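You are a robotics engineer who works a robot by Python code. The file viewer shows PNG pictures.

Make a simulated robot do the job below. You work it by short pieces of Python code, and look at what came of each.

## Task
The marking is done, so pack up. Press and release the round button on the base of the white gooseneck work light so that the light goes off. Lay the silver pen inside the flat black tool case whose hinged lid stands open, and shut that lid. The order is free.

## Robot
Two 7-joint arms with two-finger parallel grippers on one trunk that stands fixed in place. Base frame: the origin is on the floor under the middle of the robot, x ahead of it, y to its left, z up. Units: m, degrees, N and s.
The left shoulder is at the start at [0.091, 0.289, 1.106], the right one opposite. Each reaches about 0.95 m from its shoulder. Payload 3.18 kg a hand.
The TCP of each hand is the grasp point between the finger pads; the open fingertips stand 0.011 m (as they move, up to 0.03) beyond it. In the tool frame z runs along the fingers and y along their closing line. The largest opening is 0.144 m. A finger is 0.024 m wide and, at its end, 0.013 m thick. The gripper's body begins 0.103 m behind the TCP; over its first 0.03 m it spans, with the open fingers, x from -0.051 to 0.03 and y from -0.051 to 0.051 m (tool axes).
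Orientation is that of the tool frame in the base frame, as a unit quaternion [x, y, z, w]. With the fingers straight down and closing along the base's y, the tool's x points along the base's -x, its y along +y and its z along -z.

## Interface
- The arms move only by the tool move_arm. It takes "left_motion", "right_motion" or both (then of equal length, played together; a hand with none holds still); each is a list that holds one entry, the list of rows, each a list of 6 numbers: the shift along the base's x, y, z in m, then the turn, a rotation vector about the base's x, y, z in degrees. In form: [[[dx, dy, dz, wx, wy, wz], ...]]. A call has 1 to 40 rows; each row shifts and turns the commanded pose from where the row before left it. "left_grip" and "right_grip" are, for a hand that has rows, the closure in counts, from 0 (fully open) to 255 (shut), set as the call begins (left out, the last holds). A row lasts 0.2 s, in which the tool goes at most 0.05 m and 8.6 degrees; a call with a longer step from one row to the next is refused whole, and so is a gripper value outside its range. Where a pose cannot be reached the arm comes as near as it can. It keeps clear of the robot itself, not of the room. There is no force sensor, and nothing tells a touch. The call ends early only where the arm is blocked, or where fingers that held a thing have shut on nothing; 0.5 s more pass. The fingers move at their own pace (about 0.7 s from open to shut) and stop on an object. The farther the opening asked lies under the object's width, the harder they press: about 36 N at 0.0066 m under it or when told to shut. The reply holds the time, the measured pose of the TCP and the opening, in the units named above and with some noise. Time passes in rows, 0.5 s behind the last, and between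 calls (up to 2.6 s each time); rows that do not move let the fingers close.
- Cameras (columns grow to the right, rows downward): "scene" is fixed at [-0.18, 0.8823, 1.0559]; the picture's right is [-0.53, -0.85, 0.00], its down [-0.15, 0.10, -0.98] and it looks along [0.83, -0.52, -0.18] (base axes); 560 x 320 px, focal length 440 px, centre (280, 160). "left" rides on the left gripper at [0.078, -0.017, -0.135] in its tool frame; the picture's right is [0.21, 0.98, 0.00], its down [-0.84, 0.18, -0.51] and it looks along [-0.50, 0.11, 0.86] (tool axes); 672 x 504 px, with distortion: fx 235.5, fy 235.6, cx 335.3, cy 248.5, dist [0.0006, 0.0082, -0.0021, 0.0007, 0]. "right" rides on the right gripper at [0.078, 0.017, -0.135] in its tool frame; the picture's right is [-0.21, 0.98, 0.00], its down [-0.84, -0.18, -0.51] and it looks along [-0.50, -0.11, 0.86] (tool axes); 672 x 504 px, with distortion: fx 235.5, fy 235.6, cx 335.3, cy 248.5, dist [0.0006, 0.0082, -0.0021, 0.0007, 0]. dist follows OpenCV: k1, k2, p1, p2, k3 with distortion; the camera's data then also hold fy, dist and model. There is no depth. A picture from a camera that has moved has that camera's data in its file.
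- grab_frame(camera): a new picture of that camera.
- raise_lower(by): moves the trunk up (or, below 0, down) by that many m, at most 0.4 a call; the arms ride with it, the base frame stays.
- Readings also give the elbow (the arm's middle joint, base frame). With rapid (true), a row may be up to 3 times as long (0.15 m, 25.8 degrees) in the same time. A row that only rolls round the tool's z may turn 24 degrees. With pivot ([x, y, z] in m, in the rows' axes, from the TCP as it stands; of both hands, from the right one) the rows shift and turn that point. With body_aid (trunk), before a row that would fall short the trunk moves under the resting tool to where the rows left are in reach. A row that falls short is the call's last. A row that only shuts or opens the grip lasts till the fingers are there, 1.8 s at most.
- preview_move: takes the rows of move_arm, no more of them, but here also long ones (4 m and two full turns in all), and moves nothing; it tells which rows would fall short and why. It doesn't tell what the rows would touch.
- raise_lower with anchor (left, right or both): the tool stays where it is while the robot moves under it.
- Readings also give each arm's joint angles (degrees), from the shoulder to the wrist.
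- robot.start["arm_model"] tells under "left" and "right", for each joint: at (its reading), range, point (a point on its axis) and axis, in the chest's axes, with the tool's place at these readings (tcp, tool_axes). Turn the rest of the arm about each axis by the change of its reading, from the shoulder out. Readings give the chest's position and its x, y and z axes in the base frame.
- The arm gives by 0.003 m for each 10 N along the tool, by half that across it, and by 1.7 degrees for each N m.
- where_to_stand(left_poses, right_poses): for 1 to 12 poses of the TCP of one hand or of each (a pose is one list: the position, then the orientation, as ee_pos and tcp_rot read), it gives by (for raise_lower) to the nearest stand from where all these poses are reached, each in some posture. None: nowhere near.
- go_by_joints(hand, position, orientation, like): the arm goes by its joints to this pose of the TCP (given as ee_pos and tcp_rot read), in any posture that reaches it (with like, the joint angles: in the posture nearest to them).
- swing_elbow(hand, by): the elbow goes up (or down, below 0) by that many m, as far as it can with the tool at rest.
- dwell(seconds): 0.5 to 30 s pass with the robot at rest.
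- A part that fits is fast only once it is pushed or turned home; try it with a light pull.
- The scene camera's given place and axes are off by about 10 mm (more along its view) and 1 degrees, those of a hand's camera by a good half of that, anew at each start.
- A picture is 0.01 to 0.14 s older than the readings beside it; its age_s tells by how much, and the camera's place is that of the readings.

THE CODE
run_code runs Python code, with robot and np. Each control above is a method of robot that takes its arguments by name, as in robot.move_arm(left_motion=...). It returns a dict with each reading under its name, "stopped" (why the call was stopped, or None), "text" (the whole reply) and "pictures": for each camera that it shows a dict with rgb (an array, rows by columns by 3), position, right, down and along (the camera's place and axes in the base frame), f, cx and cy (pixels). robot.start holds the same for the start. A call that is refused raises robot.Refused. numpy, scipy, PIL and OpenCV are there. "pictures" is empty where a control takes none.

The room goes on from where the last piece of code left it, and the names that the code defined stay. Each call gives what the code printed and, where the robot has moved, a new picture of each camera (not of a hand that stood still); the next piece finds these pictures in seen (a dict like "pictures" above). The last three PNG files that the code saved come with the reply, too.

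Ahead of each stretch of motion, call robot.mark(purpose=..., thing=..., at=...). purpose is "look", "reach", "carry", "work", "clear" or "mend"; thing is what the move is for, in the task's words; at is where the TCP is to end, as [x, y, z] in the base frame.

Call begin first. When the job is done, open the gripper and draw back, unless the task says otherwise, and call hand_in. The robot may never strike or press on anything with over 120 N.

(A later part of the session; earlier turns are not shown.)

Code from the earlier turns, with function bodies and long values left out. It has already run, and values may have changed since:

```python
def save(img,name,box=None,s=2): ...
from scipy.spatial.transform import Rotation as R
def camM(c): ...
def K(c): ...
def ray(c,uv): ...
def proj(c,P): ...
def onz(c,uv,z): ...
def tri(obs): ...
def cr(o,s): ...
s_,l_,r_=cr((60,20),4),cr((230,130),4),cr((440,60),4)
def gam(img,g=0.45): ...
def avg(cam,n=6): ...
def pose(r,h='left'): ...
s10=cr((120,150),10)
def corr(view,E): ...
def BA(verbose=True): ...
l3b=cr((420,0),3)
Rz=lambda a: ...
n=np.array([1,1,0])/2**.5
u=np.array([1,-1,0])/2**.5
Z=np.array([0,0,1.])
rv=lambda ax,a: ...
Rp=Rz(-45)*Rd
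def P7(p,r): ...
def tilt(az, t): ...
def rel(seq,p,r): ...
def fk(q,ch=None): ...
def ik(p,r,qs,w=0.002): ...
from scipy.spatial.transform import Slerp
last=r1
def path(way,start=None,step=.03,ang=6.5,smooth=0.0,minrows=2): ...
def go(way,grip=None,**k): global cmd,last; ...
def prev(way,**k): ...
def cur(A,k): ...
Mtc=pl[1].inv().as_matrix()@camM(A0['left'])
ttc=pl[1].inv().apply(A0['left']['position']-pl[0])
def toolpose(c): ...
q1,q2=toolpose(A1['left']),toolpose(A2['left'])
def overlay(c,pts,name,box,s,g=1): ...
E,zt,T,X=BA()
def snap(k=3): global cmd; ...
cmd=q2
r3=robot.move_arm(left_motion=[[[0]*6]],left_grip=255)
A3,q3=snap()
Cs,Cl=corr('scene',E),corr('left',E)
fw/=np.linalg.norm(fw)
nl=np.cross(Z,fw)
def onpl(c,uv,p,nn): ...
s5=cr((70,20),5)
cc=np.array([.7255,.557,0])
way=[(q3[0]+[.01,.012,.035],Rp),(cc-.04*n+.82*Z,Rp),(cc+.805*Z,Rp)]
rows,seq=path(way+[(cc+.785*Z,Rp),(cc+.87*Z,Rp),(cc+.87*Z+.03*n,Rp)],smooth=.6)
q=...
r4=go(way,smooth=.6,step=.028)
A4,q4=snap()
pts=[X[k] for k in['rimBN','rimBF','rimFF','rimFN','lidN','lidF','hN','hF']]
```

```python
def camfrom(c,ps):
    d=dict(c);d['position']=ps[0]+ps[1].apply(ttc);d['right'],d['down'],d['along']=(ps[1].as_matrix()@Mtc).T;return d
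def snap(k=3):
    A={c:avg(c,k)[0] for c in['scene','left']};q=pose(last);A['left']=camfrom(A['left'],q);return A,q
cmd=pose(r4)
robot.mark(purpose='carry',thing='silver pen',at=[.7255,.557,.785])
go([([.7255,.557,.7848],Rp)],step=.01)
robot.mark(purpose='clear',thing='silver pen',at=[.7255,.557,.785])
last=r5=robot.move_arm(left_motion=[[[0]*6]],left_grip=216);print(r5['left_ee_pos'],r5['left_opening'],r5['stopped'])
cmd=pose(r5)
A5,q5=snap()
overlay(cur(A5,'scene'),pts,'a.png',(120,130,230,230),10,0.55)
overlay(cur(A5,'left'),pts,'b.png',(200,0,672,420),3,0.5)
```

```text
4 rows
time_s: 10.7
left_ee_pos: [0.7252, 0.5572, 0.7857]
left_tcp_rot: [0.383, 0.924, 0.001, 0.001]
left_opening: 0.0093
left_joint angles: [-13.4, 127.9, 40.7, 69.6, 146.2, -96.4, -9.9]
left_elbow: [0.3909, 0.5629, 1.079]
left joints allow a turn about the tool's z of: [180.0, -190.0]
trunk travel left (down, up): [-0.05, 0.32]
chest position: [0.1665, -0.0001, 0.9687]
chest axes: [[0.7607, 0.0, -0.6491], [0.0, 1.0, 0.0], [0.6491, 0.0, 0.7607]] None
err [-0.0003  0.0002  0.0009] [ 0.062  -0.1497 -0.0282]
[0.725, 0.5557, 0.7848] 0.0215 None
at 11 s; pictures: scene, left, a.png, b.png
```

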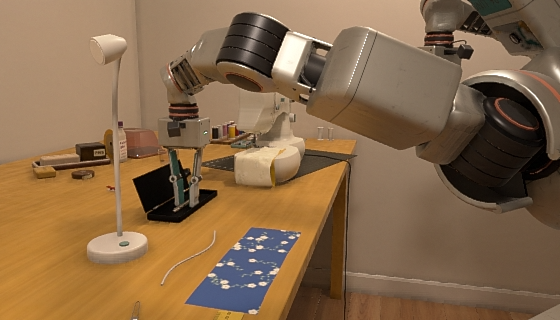

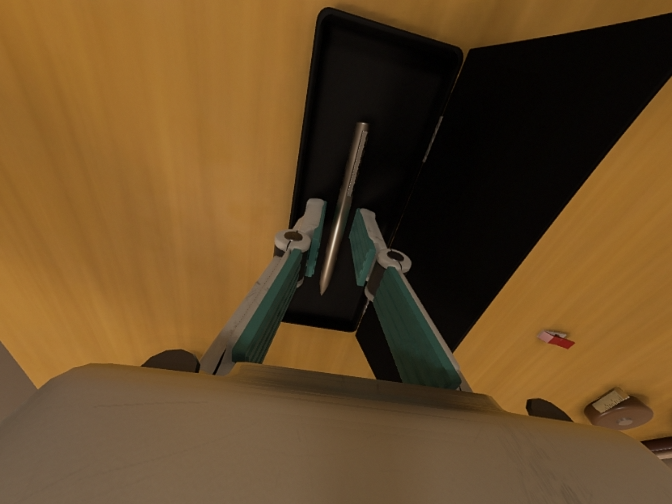

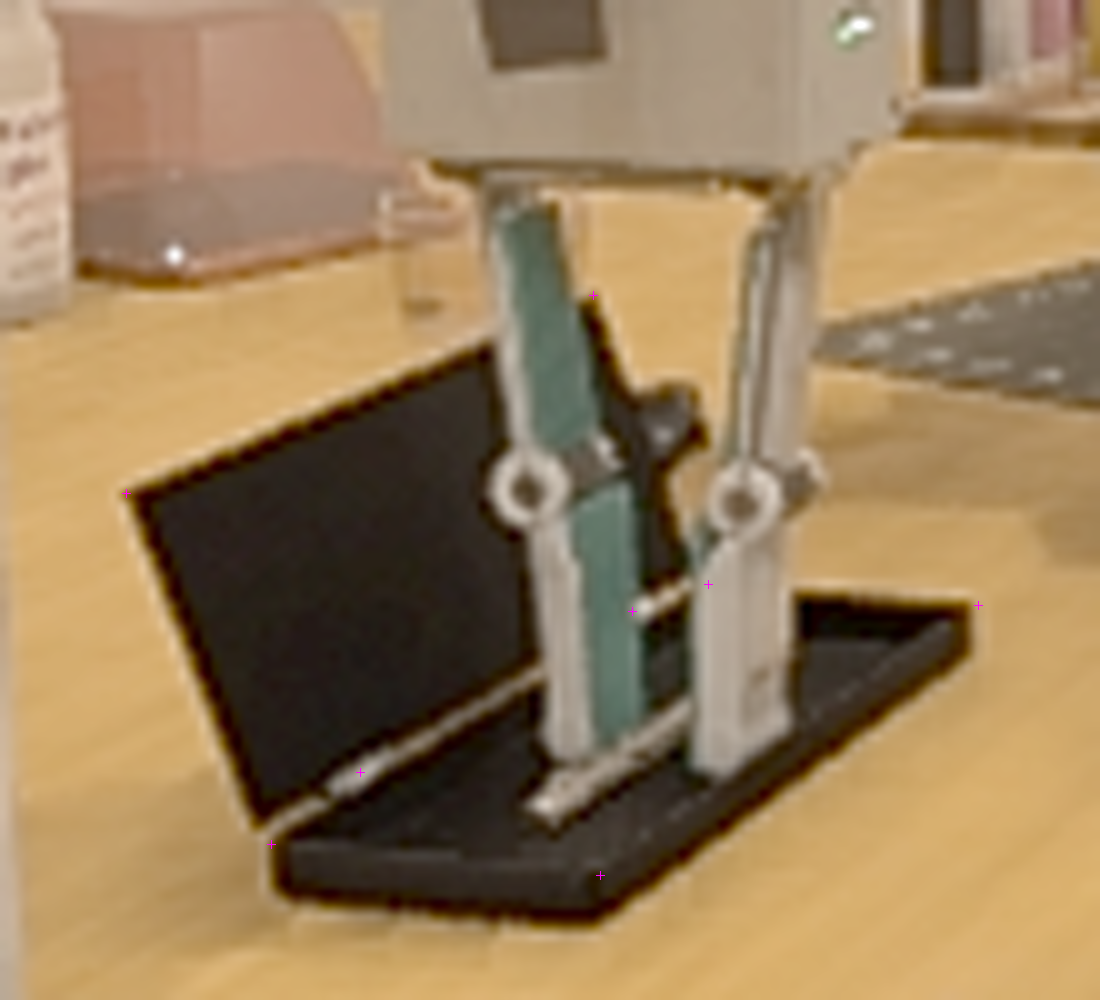

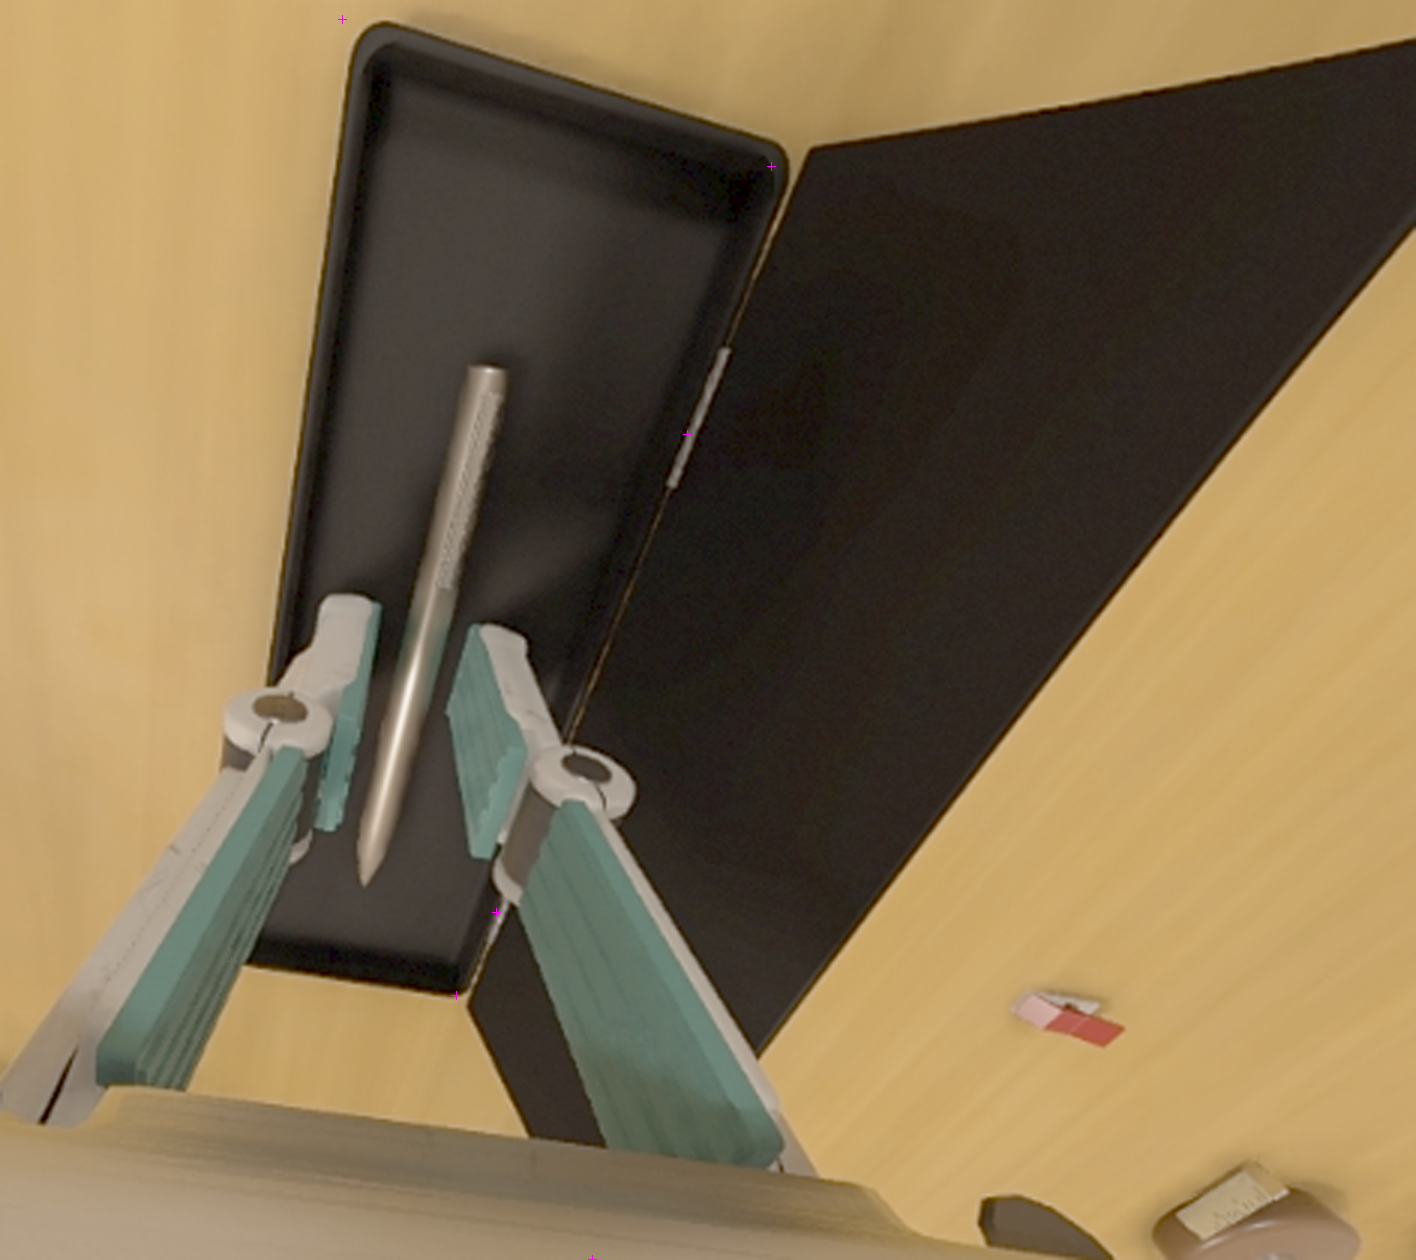

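```python
H=(X['hN']+X['hF'])/2;print(H,((X['lidN']+X['lidF'])/2-H)@np.array([u,n,Z]).T)
C5=cur(A5,'left');C4=corr(('left',camfrom(A4['left'],pose(r4)),None),E)
print('lid corner',tri([(C4,np.array([619,37.])),(Cs,s_(290,637))]))
def lidpose(dn,dz,t=0,du=0):
    Rr=tilt(45,t)*Rp
    return (H+dn*n+dz*Z+du*u-Rr.apply([0,-.013,.030]),Rr)
for t in [0,4,8,12]:
  for du in [0,-.02]:
    way=[(cmd[0]+.05*Z,Rp),lidpose(-.005,.086,t*.7,du*.7),lidpose(.040,.086,t,du),lidpose(.040,.052,t,du)]
    print(t,du,way[-1][0]);prev(way,smooth=.4)
    q=np.array(last['left_joint angles'])
    for p_,r_2 in path(way,smooth=.4)[1]: q,e=ik(p_,r_2,q,w=.01)
    print(q.round(0),e)
```

```text
[0.7543 0.5821 0.7646] [-0.0006  0.0264  0.0685]
lid corner (array([0.6974, 0.6772, 0.8347]), [array([-8.9,  2.1]), array([-0.7, -0.6])])
0 0 [0.7918 0.6196 0.8466]
left hand would fall short: row 6, 7 (row 6: joint 2 at its end (1 is at the shoulder); short by 0.004 m and 0.0 degrees; no clear posture reaches the last pose from here; it does with the tool turned by [11.0, -11.0, 0.0] degrees about the base axes; with body_aid the robot looks for a place from which the rows are in reach)
[ -33.  147.   59.   12.  156. -122.  -25.] 0.0034503629589992687
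0 -0.02 [0.7776 0.6337 0.8466]
every row is in reach
[ -32.  146.   51.   11.  164. -122.  -28.] 0.00021643936084682756
4 0 [0.7903 0.6181 0.8475]
every row is in reach
[ -24.  141.   45.   32.  157. -109.  -24.] 3.32038161786432e-05
4 -0.02 [0.7761 0.6322 0.8475]
every row is in reach
[ -22.  138.   44.   36.  155. -108.  -24.] 2.3686997010949528e-05
8 0 [0.7887 0.6165 0.8481]
every row is in reach
[ -19.  137.   44.   45.  148. -101.  -21.] 1.3730135481592153e-05
8 -0.02 [0.7746 0.6307 0.8481]
every row is in reach
[ -17.  134.   43.   48.  147. -100.  -21.] 1.1849303277952259e-05
12 0 [0.7872 0.615  0.8487]
every row is in reach
[-15. 134.  43.  54. 141. -95. -18.] 8.840717373785262e-06
12 -0.02 [0.773  0.6291 0.8487]
every row is in reach
[-13. 131.  42.  56. 140. -95. -18.] 8.097506124725486e-06
at 11 s; pictures: scene
```

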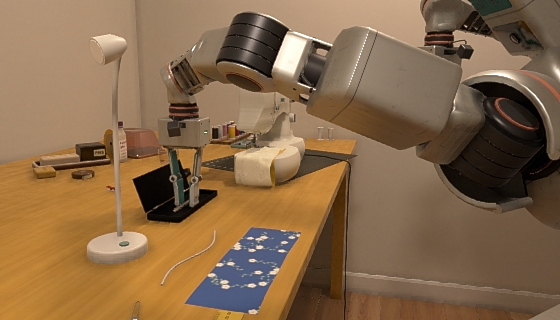

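```python
B=np.array([u,n,Z]).T
a4=cr((200,20),3);a5=cr((200,0),3)
for c,uvs in[(C4,[np.array([619,37.]),a4(1199,145),a4(692,925)]),(C5,[a5(1415,222),a5(760,1058)])]:
    for uv in uvs: print([(onz(c,uv,z)-H)@B for z in(.832,.835)])
for c,uv in[(C4,a4(683,288)),(C4,a4(639,407)),(C5,a5(726,349)),(C5,a5(672,487)),(C4,a4(750,118)),(C4,a4(463,889))]: print((onz(c,uv,H[2])-H)@B)
print(tri([(C4,np.array([619,37.])),(Cs,s_(290,637)),(Cl,l_(709,728))]))
```

```text
[array([-0.1093,  0.0315,  0.0674]), array([-0.1082,  0.029 ,  0.0704])]
[array([-0.1016,  0.0319,  0.0674]), array([-0.1007,  0.0294,  0.0704])]
[array([0.0338, 0.0305, 0.0674]), array([0.0308, 0.0281, 0.0704])]
[array([-0.0961,  0.0316,  0.0674]), array([-0.0952,  0.0284,  0.0704])]
[array([0.0285, 0.0314, 0.0674]), array([0.0249, 0.0281, 0.0704])]
[-0.0799  0.0028  0.    ]
[-0.0559  0.0027  0.    ]
[-0.0791  0.0017  0.    ]
[-0.0544  0.0018  0.    ]
[-0.1084  0.0036  0.    ]
[0.102  0.0027 0.    ]
(array([0.6978, 0.6765, 0.8344]), [array([-12.8,   5.4]), array([-0.4, -0.5]), array([0.6, 0.2])])
at 11 s; pictures: none, as the robot has not moved
```

```python
def lidpose(dn,dz,t=0,du=-.005):
    Rr=tilt(45,t)*Rp
    return (H+dn*n+dz*Z+du*u-Rr.apply([0,-.024,.030]),Rr)
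way=[(cmd[0]+.055*Z,Rp),lidpose(-.028,.090,4),lidpose(.043,.090,7),lidpose(.043,.053,7)]
rows,seq=path(way,smooth=.35,step=.025)
for p_,r_2 in seq: print((p_+r_2.apply([0,-.024,.03])-H)@B,(p_+r_2.apply([0,.024,.03])-H)@B)
t=robot.preview_move(left_motion=[rows])['text'];print(t)
if t.startswith('every'):
    robot.mark(purpose='reach',thing='lid of the black tool case',at=[float(v) for v in way[-1][0]])
    r6=go(way,smooth=.35,step=.025)
    A6,q6=snap()
    overlay(cur(A6,'scene'),pts,'a.png',(120,130,230,230),10,0.55)
    overlay(cur(A6,'left'),pts,'b.png',(100,0,500,400),3,0.5)
```

```text
[-0.002  -0.0633  0.0023] [-0.002  -0.0153  0.0024]
[-0.002  -0.0633  0.0266] [-0.002  -0.0153  0.0266]
[-0.0024 -0.0591  0.0494] [-0.0024 -0.0111  0.0497]
[-0.0036 -0.0448  0.0687] [-0.0036  0.0031  0.0704]
[-0.0047 -0.0289  0.0859] [-0.0047  0.019   0.0891]
[-0.005  -0.0061  0.09  ] [-0.005   0.0417  0.0941]
[-0.005   0.0187  0.09  ] [-0.005   0.0665  0.095 ]
[-0.005   0.0398  0.0862] [-0.005   0.0874  0.092 ]
[-0.005   0.043   0.0651] [-0.005   0.0906  0.071 ]
[-0.005  0.043  0.053] [-0.005   0.0906  0.0588]
every row is in reach
10 rows
time_s: 13.9
left_ee_pos: [0.7965, 0.6299, 0.8506]
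left_tcp_rot: [0.383, 0.922, 0.057, 0.023]
left_opening: 0.0215
left_joint angles: [-27.5, 138.1, 61.9, 32.7, 141.6, -110.7, -21.4]
left_elbow: [0.4556, 0.5105, 1.0512]
left joints allow a turn about the tool's z of: [150.0, -200.0]
trunk travel left (down, up): [-0.05, 0.32]
chest position: [0.1666, -0.0001, 0.9684]
chest axes: [[0.76, 0.0, -0.6499], [0.0, 1.0, 0.0], [0.6499, 0.0, 0.76]] None
err [ 0.0011 -0.0004  0.0003] [ 0.0828  0.0183 -0.1117]
at 14 s; pictures: scene, left, a.png, b.png
```

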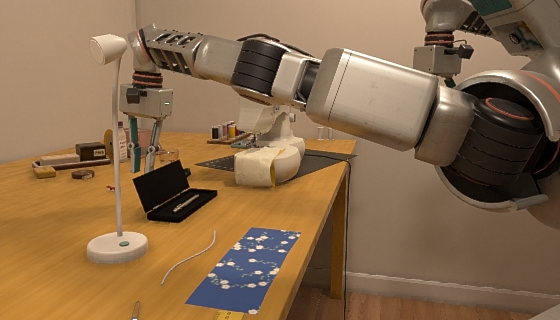

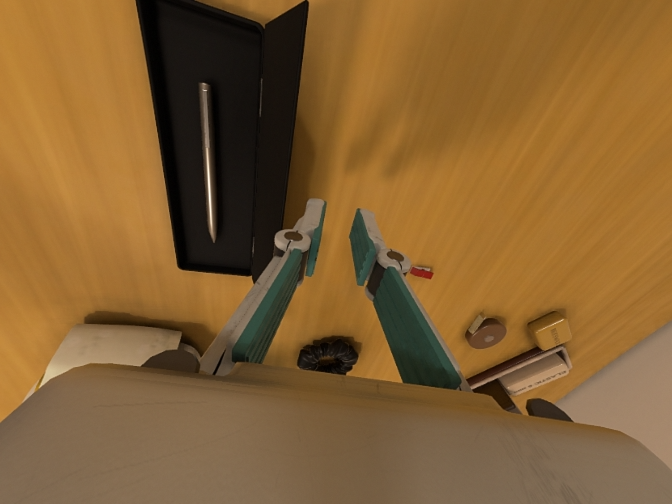

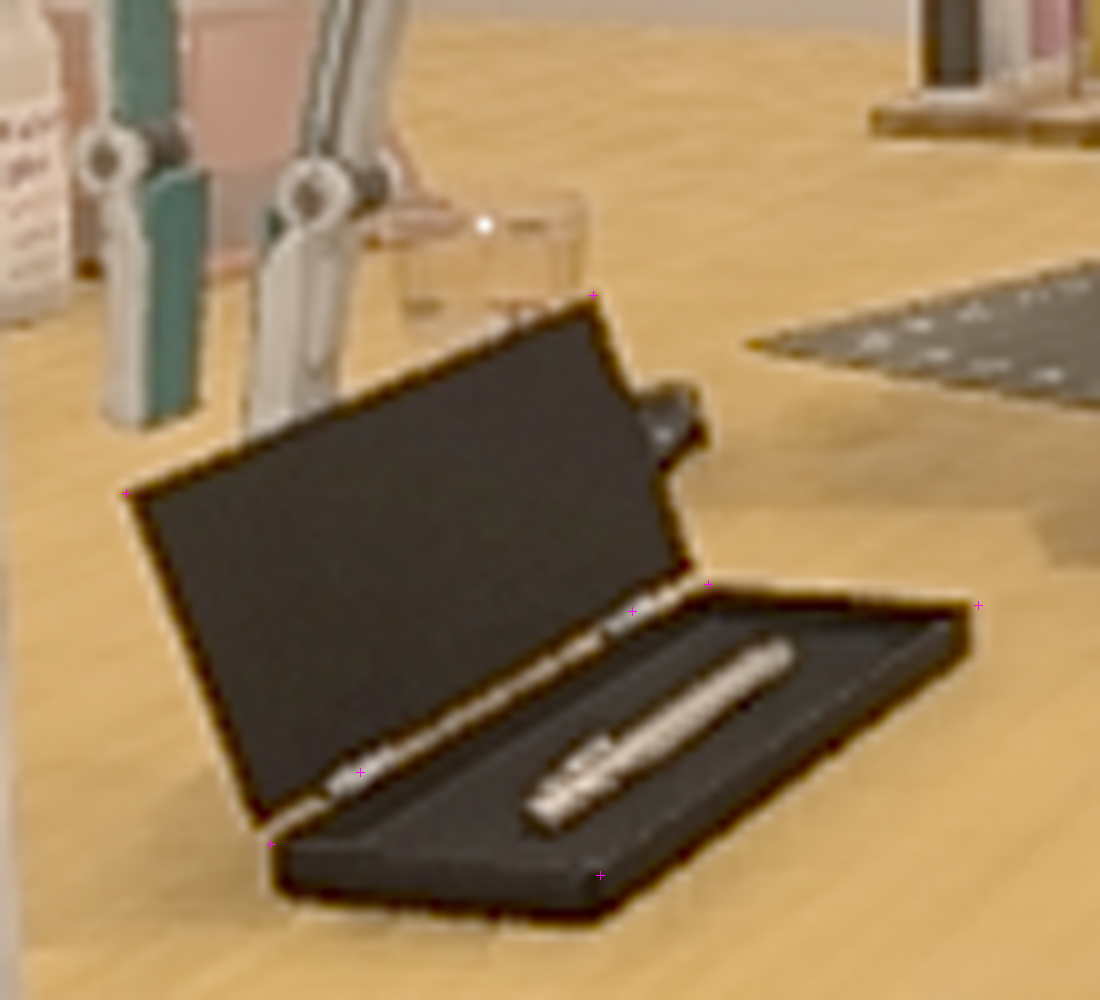

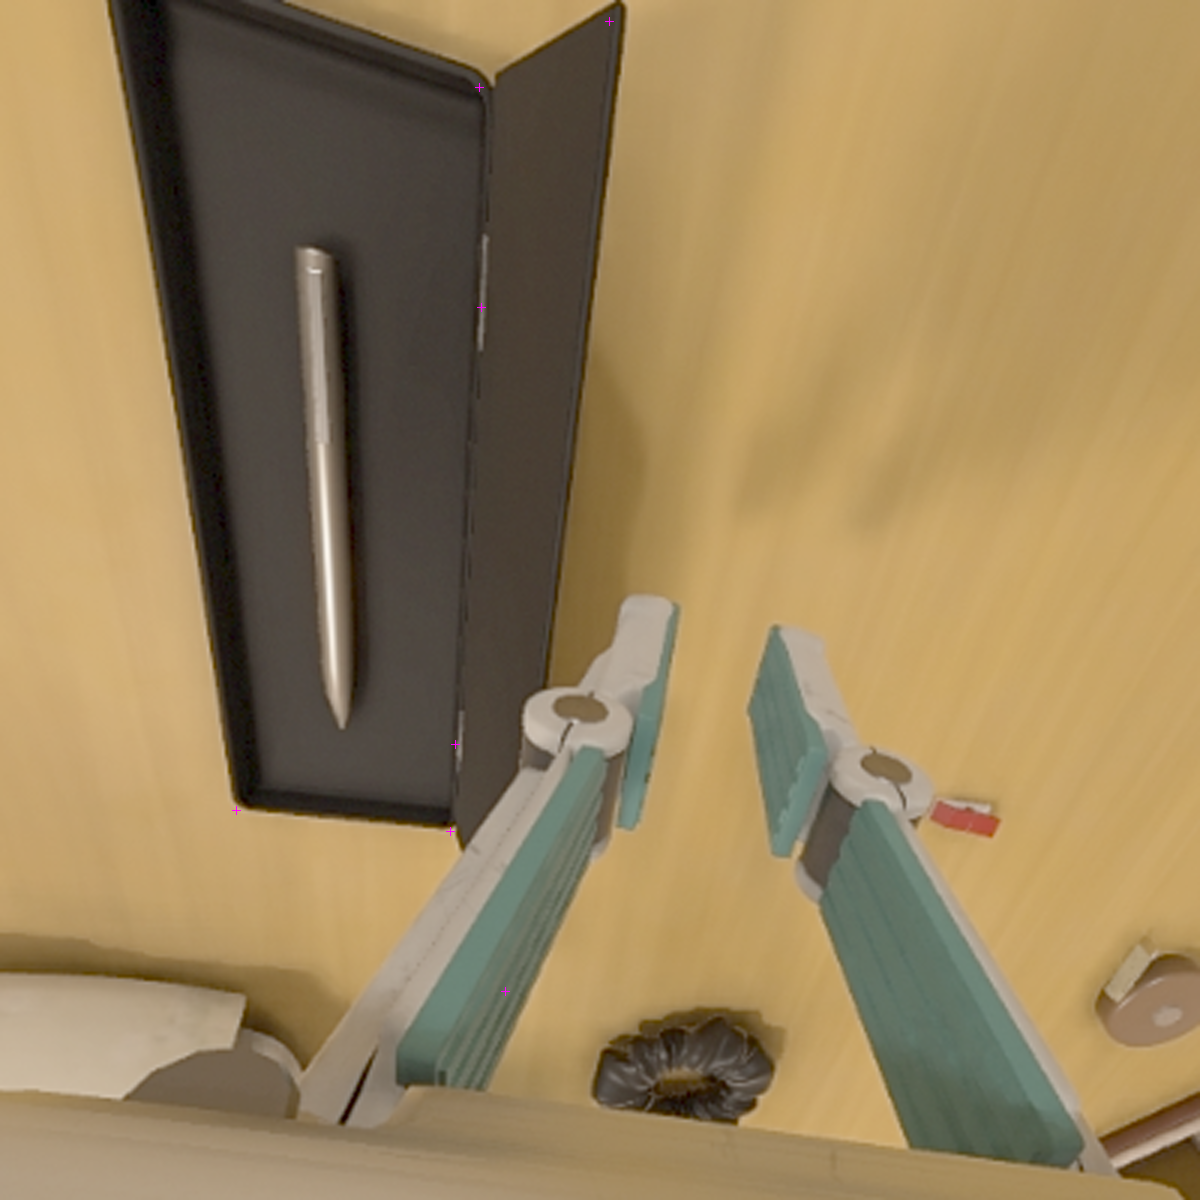

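```python
def arc(th,rad=.058,off=.002):
    t=np.radians(th);return .001-rad*np.cos(t)+off*np.sin(t),rad*np.sin(t)+off*np.cos(t)
way=[lidpose(.030,.053,6),lidpose(.016,.0565,4)]+[lidpose(*arc(th),t) for th,t in[(90,2),(80,1),(70,0),(60,0),(52,0)]]
prev(way,step=.011)
robot.mark(purpose='work',thing='lid of the black tool case',at=[float(v) for v in way[-1][0]])
r7=go(way,step=.011)
A7,q7=snap()
overlay(cur(A7,'scene'),pts,'a.png',(120,130,230,230),10,0.55)
overlay(cur(A7,'left'),pts,'b.png',(130,0,530,400),3,0.5)
```

```text
every row is in reach
8 rows
time_s: 16.0
left_ee_pos: [0.7432, 0.5812, 0.841]
left_tcp_rot: [0.38, 0.925, -0.002, 0.002]
left_opening: 0.0215
left_joint angles: [-20.6, 128.9, 59.0, 55.7, 147.0, -114.4, -6.5]
left_elbow: [0.4038, 0.5561, 1.0617]
left joints allow a turn about the tool's z of: [180.0, -190.0]
trunk travel left (down, up): [-0.05, 0.32]
chest position: [0.1668, -0.0, 0.9683]
chest axes: [[0.7597, -0.0001, -0.6502], [0.0, 1.0, -0.0001], [0.6502, 0.0001, 0.7597]] None
err [-0.0011  0.002  -0.0006] [-0.2994 -0.124   0.3332]
at 16 s; pictures: scene, left, a.png, b.png
```

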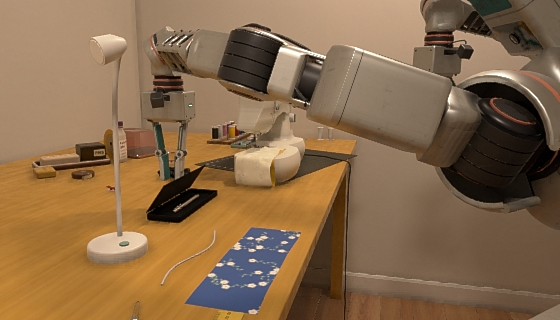

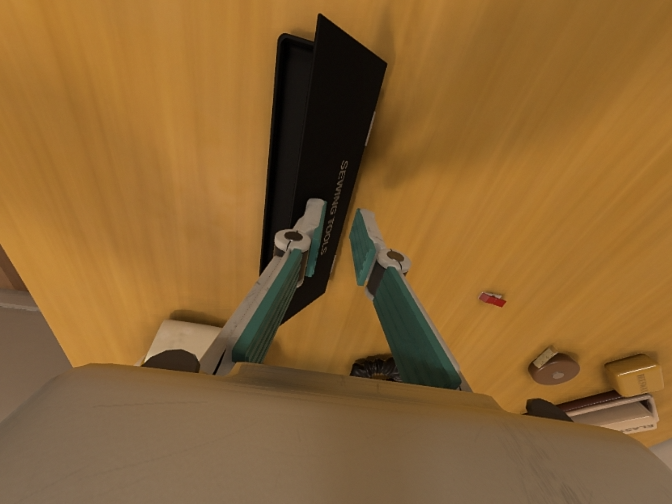

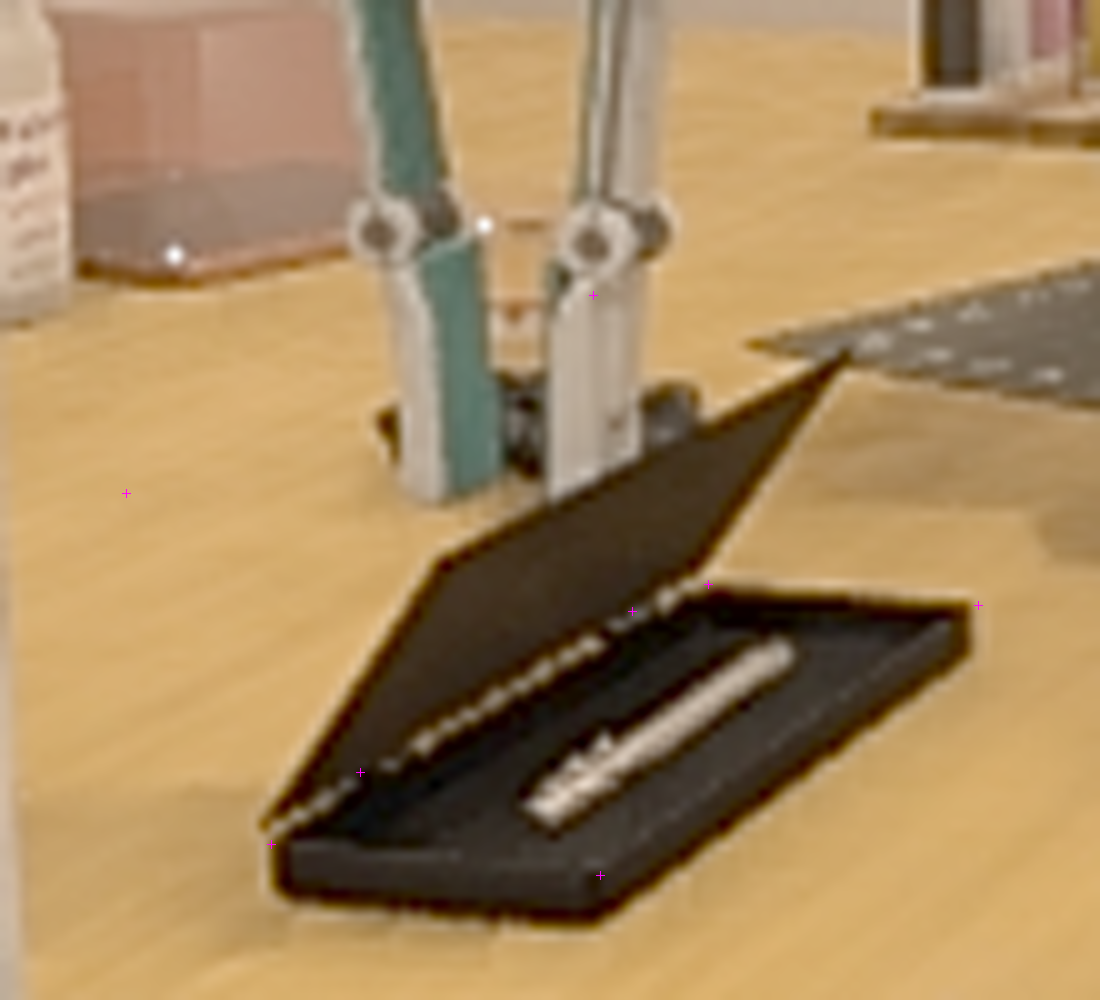

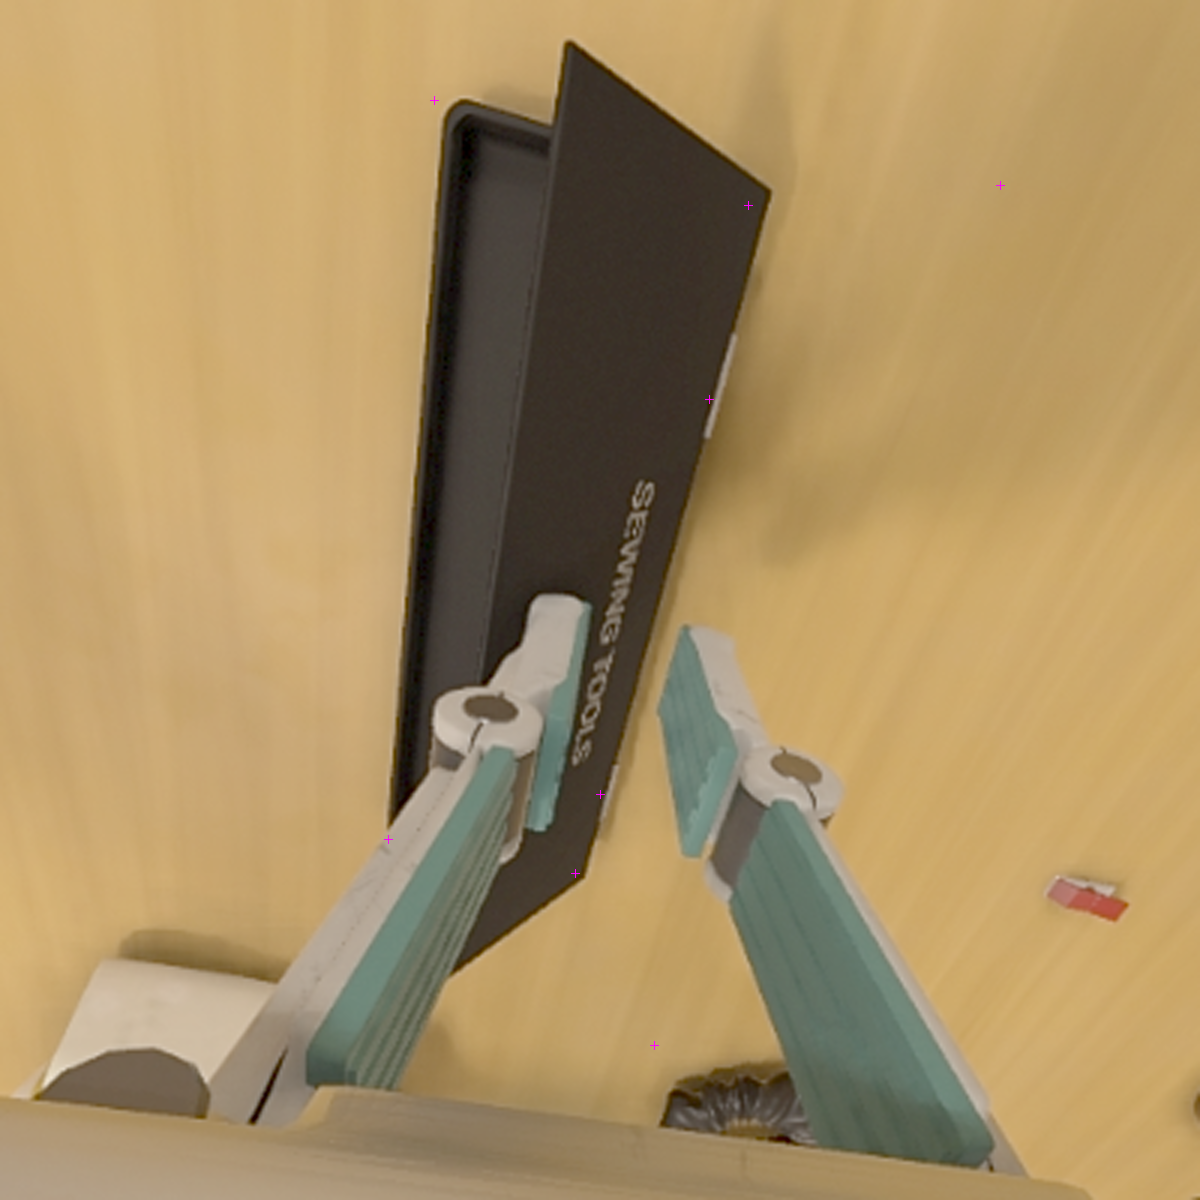

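```python
way=[lidpose(*arc(th),0) for th in[42,32,22,12,5]]+[lidpose(-.057,.0003,0)]
robot.mark(purpose='work',thing='lid of the black tool case',at=[float(v) for v in way[-1][0]])
r8=go(way,step=.009)
A8,q8=snap(5)
overlay(cur(A8,'scene'),pts,'a.png',(130,160,230,230),12,0.5)
overlay(cur(A8,'left'),pts,'b.png',(180,0,580,400),3,0.5)
```

```text
8 rows
time_s: 17.9
left_ee_pos: [0.7268, 0.5619, 0.7969]
left_tcp_rot: [0.384, 0.923, 0.003, -0.001]
left_opening: 0.0212
left_joint angles: [-22.4, 124.1, 59.5, 67.6, 140.7, -108.1, -3.0]
left_elbow: [0.3901, 0.5722, 1.046]
left joints allow a turn about the tool's z of: [180.0, -190.0]
trunk travel left (down, up): [-0.05, 0.32]
chest position: [0.1663, -0.0002, 0.9686]
chest axes: [[0.7606, 0.0001, -0.6492], [0.0, 1.0, 0.0001], [0.6492, 0.0, 0.7606]] None
err [-0.0006 -0.0004  0.002 ] [ 0.3616 -0.0257 -0.178 ]
at 18 s; pictures: scene, left, a.png, b.png
```

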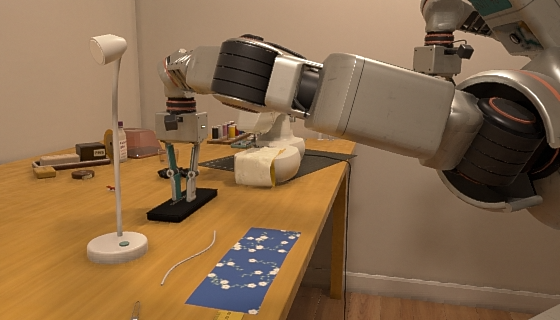

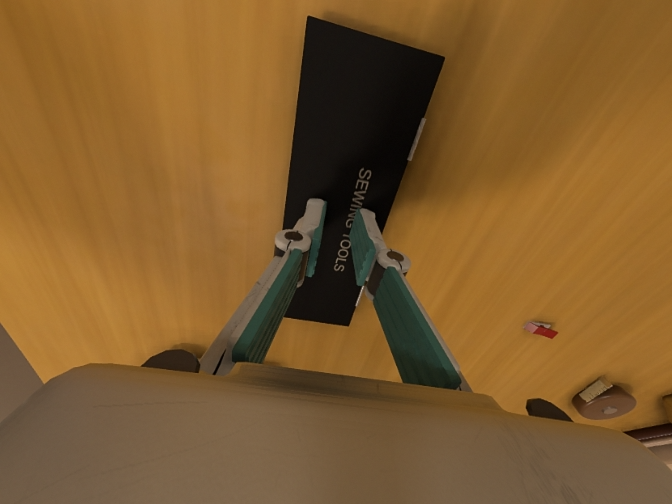

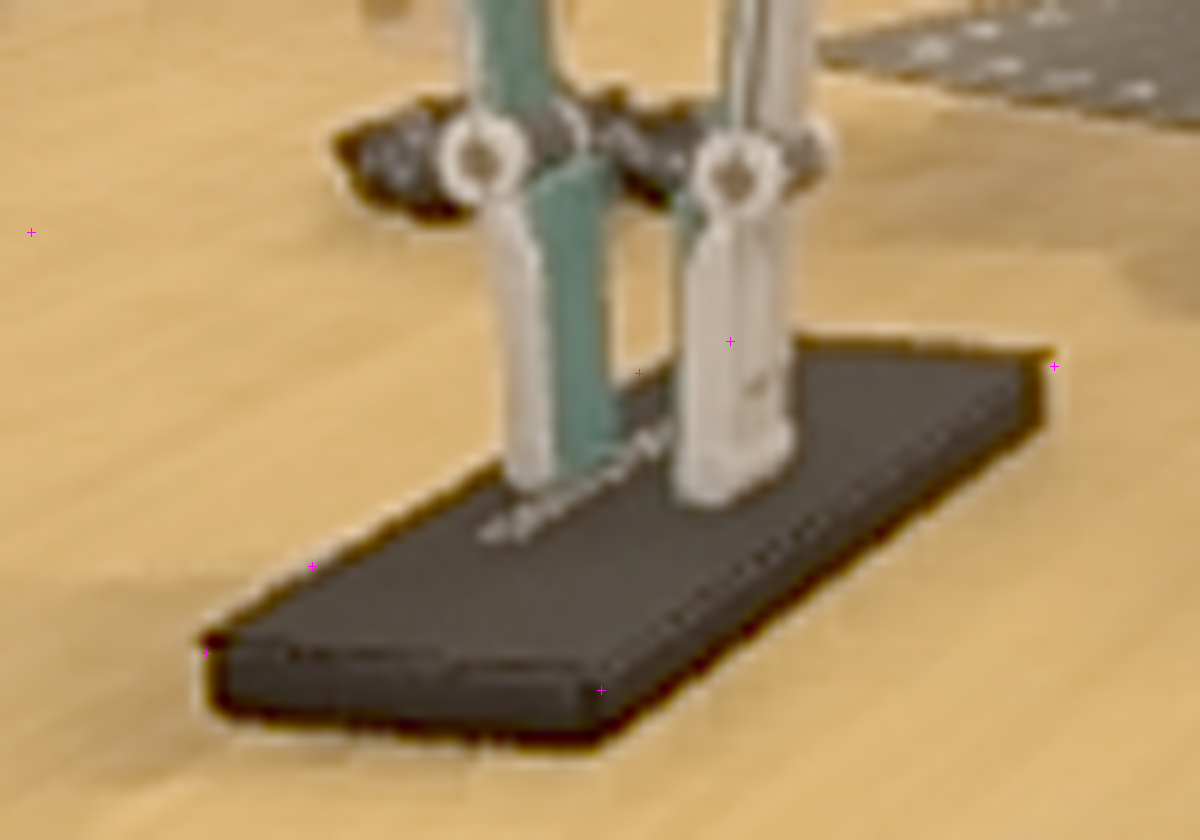

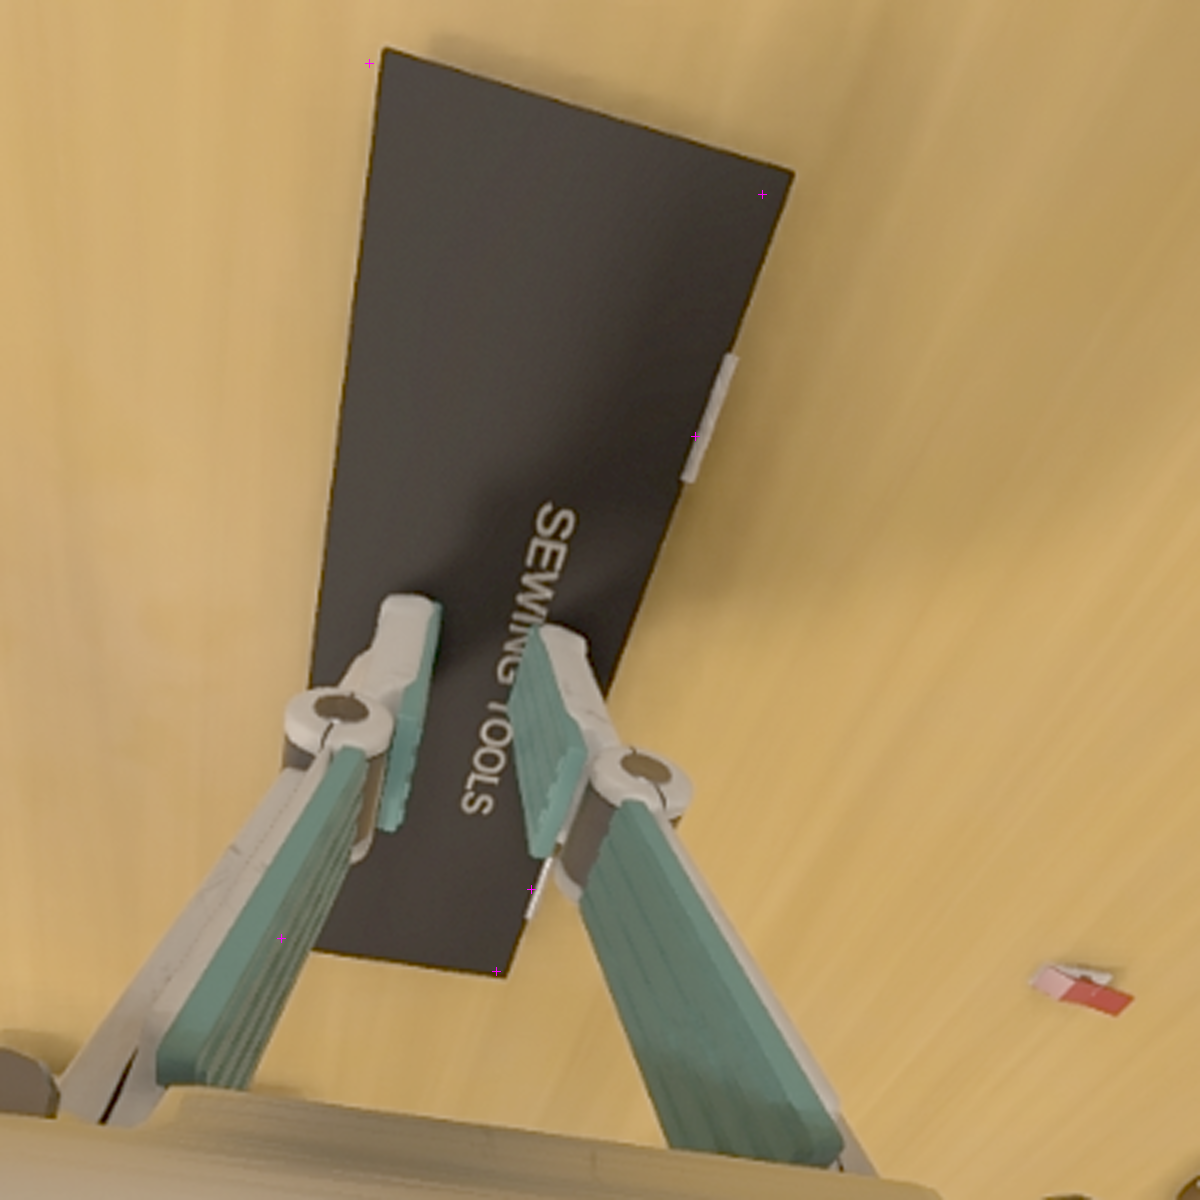

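```python
a12=cr((130,160),12);a8=cr((180,0),3);C8=cur(A8,'left')
print('lid front near',tri([(Cs,a12(600,668)),(C8,a8(383,46))]),'back near',tri([(Cs,a12(195,636)),(C8,a8(796,172))]))
print('front far on u-plane',onpl(Cs,a12(1057,348),X['rimFF'],u),'rim',onpl(Cs,s10(973,402),X['rimFF'],u))
btn=X['btn'].copy()
lamp=[(np.array([.568,.7326,z]),.005) for z in np.arange(.78,1.04,.01)]+[(np.array(p),.006) for p in[(.555,.73,1.06),(.54,.728,1.083),(.52,.725,1.088)]]+[(np.array(p),.03) for p in[(.494,.735,1.085),(.48,.75,1.078),(.47,.77,1.07),(.465,.74,1.075)]]
LP=np.array([l[0] for l in lamp]);LR=np.array([l[1] for l in lamp])
def boxd(P,lo,hi): return np.linalg.norm(np.maximum(np.maximum(lo-P,P-hi),0),axis=1)
def segd(P,a,b):
    t=np.clip((P-a)@(b-a)/((b-a)@(b-a)),0,1);return np.linalg.norm(P-a-t[:,None]*(b-a),axis=1)
def clear(p,r,q):
    P=r.inv().apply(LP-p);J=fk(q)[2]
    d=[boxd(P,np.array([-.014,-.04,-.11]),np.array([.014,.04,-.03])),boxd(P,np.array([-.012,-.02,-.03]),np.array([.012,.02,.03])),boxd(P,np.array([-.051,-.051,-.17]),np.array([.03,.051,-.103])),boxd(P,np.array([.03,-.04,-.18]),np.array([.105,.01,-.12])),
       segd(LP,J[5],p+r.apply([0,0,-.19]))-.055,segd(LP,J[5],J[3])-.07,segd(LP,J[3],J[1])-.08]
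    return np.array([(x-LR).min() for x in d])
tipc=np.array([-.0105,-.0105,.030])
for az,t,yaw in[(75,35,0),(70,35,0),(70,30,0),(60,35,-15),(75,40,0),(90,35,0)]:
    Rb=tilt(az,t)*Rz(yaw)*Rp;pb=btn-Rb.apply(tipc)
    sl=Slerp([0,1],R.concatenate([Rp,Rb]))
    way=[(cmd[0]+.035*Z,Rp),([.60,.575,.845],sl(.55)),([.515,.655,.84],Rb),(pb+.02*Z,Rb)]
    rows,seq=path(way,smooth=.6,step=.03);q=np.array(last['left_joint angles']);cl=[]
    for p_,r_2 in seq+[(pb,Rb)]:
        q,e=ik(p_,r_2,q,w=.01);cl.append(clear(p_,r_2,q))
    print(az,t,yaw,pb,np.min(cl,0),q.round(0),fk(q)[2][3],Rb.inv().apply(-Z));prev(way,smooth=.6)
```

```text
lid front near (array([0.6257, 0.6065, 0.7661]), [array([-0.8,  0.1]), array([-2.9,  1. ])]) back near (array([0.6784, 0.6585, 0.7657]), [array([-0.7, -0.2]), array([-3.1,  0.9])])
front far on u-plane [0.7757 0.4558 0.7652] rim [0.7772 0.4573 0.762 ]
75 35 0 [0.5163 0.7307 0.8044] [0.0155 0.0207 0.0398 0.0604 0.0645 0.0542 0.0738] [  11.   76.   48.  115.  102. -138.   10.] [0.1684 0.6476 0.8906] [-0.2868 -0.4967  0.8192]
every row is in reach
70 35 0 [0.5146 0.7313 0.8042] [0.0186 0.0209 0.0431 0.0677 0.0604 0.0508 0.0737] [  10.   74.   51.  117.   99. -135.    7.] [0.1585 0.6447 0.8782] [-0.2424 -0.5198  0.8192]
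every row is in reach
70 30 0 [0.5156 0.734  0.8046] [0.0162 0.0211 0.0317 0.0549 0.0403 0.0283 0.0738] [  10.   76.   52.  112.  105. -135.    6.] [0.1645 0.647  0.8879] [-0.2113 -0.4532  0.866 ]
every row is in reach
60 35 -15 [0.5153 0.7322 0.8044] [0.0205 0.017  0.0485 0.0555 0.0521 0.0415 0.0736] [   8.   70.   56.  118.   96. -128.  -14.] [0.1423 0.639  0.8608] [-0.2868 -0.4967  0.8192]
every row is in reach
75 40 0 [0.5155 0.728  0.8038] [0.0192 0.0208 0.0508 0.0757 0.0835 0.0622 0.0738] [  11.   75.   47.  119.   96. -138.   12.] [0.1645 0.646  0.8831] [-0.3214 -0.5567  0.766 ]
every row is in reach
90 35 0 [0.5214 0.73   0.8047] [0.0047 0.019  0.0269 0.0438 0.061  0.0537 0.0741] [  13.   85.   40.  110.  110. -142.   18.] [0.1989 0.6528 0.9367] [-0.4056 -0.4056  0.8192]
every row is in reach
at 18 s; pictures: scene
```

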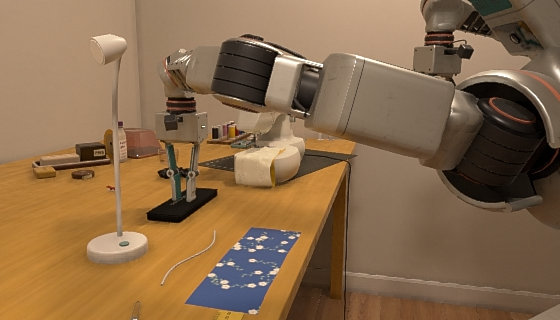

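```python
def plan(az,t,yaw):
    Rb=tilt(az,t)*Rz(yaw)*Rp;dn_=Rb.inv().apply(-Z);tc=np.array([.0105*np.sign(dn_[0]),.0105*np.sign(dn_[1]),.030]);pb=btn-Rb.apply(tc)
    sl=Slerp([0,1],R.concatenate([Rp,Rb]))
    return Rb,tc,pb,[(cmd[0]+.035*Z,Rp),([.59,.575,.85],sl(.55)),([.50,.655,.845],Rb),(pb+.02*Z,Rb)]
for az,t,yaw in[(70,35,0),(70,35,70),(60,35,60),(60,35,50),(50,35,40),(45,35,45),(80,35,70),(70,40,60),(90,35,90),(80,35,80),(70,30,70)]:
    Rb,tc,pb,way=plan(az,t,yaw)
    rows,seq=path(way,smooth=.6,step=.03);q=np.array(last['left_joint angles']);cl=[]
    for p_,r_2 in seq+[(pb,Rb)]:
        q,e=ik(p_,r_2,q,w=.01);cl.append(clear(p_,r_2,q))
    print(az,t,yaw,len(rows),np.min(cl,0).round(3),q.round(0),fk(q)[2][3],Rb.inv().apply(-Z).round(2));prev(way,smooth=.6)
```

```text
70 35 0 14 [0.019 0.024 0.043 0.068 0.06  0.051 0.074] [  14.   73.   48.  117.  100. -137.    8.] [0.1624 0.6427 0.8687] [-0.24 -0.52  0.82]
every row is in reach
70 35 70 17 [0.039 0.018 0.038 0.107 0.061 0.052 0.074] [  12.   74.   49.  116.   99. -135.   78.] [0.1634 0.6453 0.8796] [ 0.41 -0.41  0.82]
every row is in reach
60 35 60 16 [0.043 0.019 0.042 0.105 0.053 0.042 0.074] [  10.   70.   54.  117.   96. -128.   61.] [0.1461 0.6395 0.861 ] [ 0.41 -0.41  0.82]
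every row is in reach
60 35 50 15 [0.04  0.02  0.033 0.104 0.054 0.044 0.074] [  10.   71.   54.  117.   96. -128.   52.] [0.1475 0.6401 0.8628] [ 0.33 -0.47  0.82]
every row is in reach
50 35 40 14 [0.041 0.021 0.036 0.101 0.046 0.034 0.073] [   9.   67.   58.  118.   95. -123.   36.] [0.1333 0.6333 0.8454] [ 0.33 -0.47  0.82]
every row is in reach
45 35 45 14 [0.046 0.021 0.045 0.1   0.041 0.029 0.073] [   9.   65.   60.  117.   95. -120.   38.] [0.1264 0.6295 0.8371] [ 0.41 -0.41  0.82]
every row is in reach
80 35 70 17 [0.034 0.018 0.027 0.109 0.068 0.056 0.074] [  17.   79.   41.  113.  105. -141.   84.] [0.1843 0.6498 0.9026] [ 0.33 -0.47  0.82]
every row is in reach
70 40 60 16 [0.041 0.018 0.04  0.107 0.082 0.056 0.074] [  10.   74.   49.  120.   93. -133.   69.] [0.1582 0.6442 0.8761] [ 0.37 -0.53  0.77]
every row is in reach
90 35 90 20 [0.028 0.019 0.027 0.107 0.061 0.054 0.074] [   8.   86.   44.  110.  110. -141.  107.] [0.1982 0.653  0.9402] [ 0.41 -0.41  0.82]
every row is in reach
80 35 80 19 [0.033 0.019 0.033 0.11  0.067 0.056 0.074] [  18.   79.   40.  113.  105. -142.   94.] [0.1831 0.6492 0.8983] [ 0.41 -0.41  0.82]
every row is in reach
70 30 70 17 [0.035 0.018 0.028 0.107 0.041 0.028 0.074] [  14.   76.   49.  112.  105. -136.   77.] [0.1702 0.6471 0.8871] [ 0.35 -0.35  0.87]
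every row is in reach
at 18 s; pictures: scene
```

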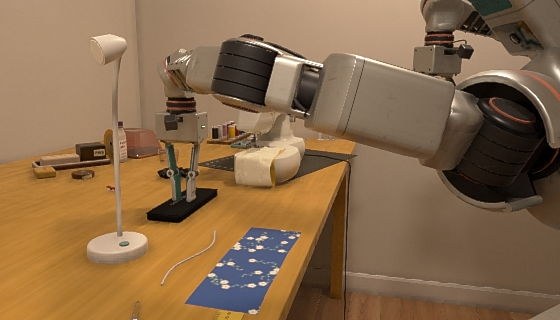

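```python
e1,e2=onz(Cl,l_(0,335),zt),onz(Cl,l3b(330,0),zt);print(e1,e2,e1@n,e2@n)
Rb,tc,pb,way=plan(70,35,62)
rows,seq=path(way,smooth=.6,step=.03);q=np.array(last['left_joint angles'])
for p_,r_2 in seq+[(pb,Rb)]:
    q,e=ik(p_,r_2,q,w=.01);print(p_,q.round(0),fk(q)[2][3],clear(p_,r_2,q).round(3),(p_+r_2.apply(tc))[2].round(3))
J=fk(q)[2];ax=J[5]-J[1]
for a in range(-60,61,15):
    el=J[1]+rv(ax,a).apply(J[3]-J[1]);P=np.linspace(el,J[5],20)
    d=np.hypot(np.maximum(min(e1@n,e2@n)-P@n,0),np.maximum(P[:,2]-zt,0)).min();print(a,el,round(d,3))
```

```text
[0.5864 0.2598 0.7492] [0.1741 0.6712 0.7492] 0.5983332518580059 0.5977632985303074
[0.7259 0.562  0.8105] [ -21.  124.   59.   67.  142. -110.   -2.] [0.3888 0.574  1.0503] [0.213 0.215 0.198 0.123 0.173 0.068 0.074] 0.781
[0.7172 0.5628 0.8296] [ -18.  123.   59.   70.  143. -112.    1.] [0.3776 0.5792 1.0579] [0.206 0.208 0.19  0.115 0.166 0.063 0.074] 0.799
[0.6974 0.5647 0.8357] [ -13.  118.   57.   79.  138. -111.   10.] [0.3501 0.596  1.0579] [0.186 0.191 0.169 0.107 0.154 0.058 0.075] 0.805
[0.675  0.5669 0.8388] [  -9.  114.   56.   87.  134. -111.   20.] [0.3228 0.611  1.0529] [0.166 0.173 0.148 0.108 0.144 0.055 0.083] 0.807
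[0.6525 0.569  0.8417] [  -5.  110.   55.   95.  131. -112.   30.] [0.2982 0.623  1.0446] [0.148 0.157 0.132 0.12  0.14  0.058 0.096] 0.81
[0.6301 0.5712 0.8447] [  -1.  105.   54.  102.  128. -115.   40.] [0.2764 0.6324 1.0339] [0.134 0.142 0.124 0.136 0.14  0.064 0.111] 0.812
[0.6077 0.5737 0.8476] [   2.  102.   53.  108.  127. -120.   50.] [0.2572 0.6398 1.0209] [0.124 0.13  0.123 0.151 0.143 0.073 0.127] 0.815
[0.5868 0.5806 0.8492] [   5.   98.   52.  113.  126. -125.   60.] [0.2403 0.6456 1.005 ] [0.116 0.118 0.125 0.165 0.14  0.083 0.144] 0.816
[0.5681 0.5946 0.8488] [   7.   94.   52.  117.  125. -131.   68.] [0.2245 0.65   0.9856] [0.106 0.103 0.122 0.17  0.133 0.09  0.162] 0.816
[0.55   0.6106 0.8478] [   7.   90.   53.  120.  124. -137.   76.] [0.2098 0.6525 0.9648] [0.094 0.087 0.113 0.171 0.127 0.097 0.181] 0.815
[0.5319 0.6266 0.8468] [   7.   86.   55.  123.  124. -143.   84.] [0.1958 0.6533 0.9448] [0.085 0.072 0.101 0.171 0.122 0.103 0.201] 0.814
[0.5147 0.643  0.8456] [   5.   82.   58.  126.  124. -149.   91.] [0.1822 0.6526 0.9275] [0.084 0.064 0.094 0.17  0.119 0.108 0.221] 0.812
[0.5056 0.663  0.8423] [   5.   80.   58.  126.  120. -151.   93.] [0.1723 0.6512 0.9142] [0.08  0.058 0.086 0.165 0.11  0.106 0.236] 0.809
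[0.5099 0.6886 0.8358] [   8.   78.   55.  122.  114. -146.   84.] [0.1686 0.6496 0.9022] [0.064 0.043 0.063 0.147 0.09  0.086 0.245] 0.803
[0.5176 0.7158 0.8284] [  11.   77.   52.  118.  106. -140.   76.] [0.1686 0.6484 0.8946] [0.047 0.025 0.041 0.126 0.071 0.064 0.249] 0.795
[0.5216 0.7294 0.8246] [  12.   76.   51.  115.  103. -137.   71.] [0.1692 0.6479 0.892 ] [0.038 0.018 0.032 0.115 0.062 0.052 0.25 ] 0.792
[0.5216 0.7294 0.8046] [  12.   75.   49.  116.   99. -134.   70.] [0.1646 0.6457 0.8816] [0.038 0.018 0.032 0.115 0.073 0.06  0.259] 0.772
-60 [0.3394 0.5099 0.7117] 0.0
-45 [0.2868 0.5565 0.7309] 0.0
-30 [0.238  0.5964 0.7674] 0.02
-15 [0.1963 0.6268 0.8188] 0.071
0 [0.1646 0.6457 0.8816] 0.135
15 [0.145  0.6519 0.9516] 0.205
30 [0.139  0.6448 1.0238] 0.261
45 [0.1467 0.6249 1.0935] 0.261
60 [0.1679 0.5937 1.1558] 0.261
at 18 s; pictures: none, as the robot has not moved
```

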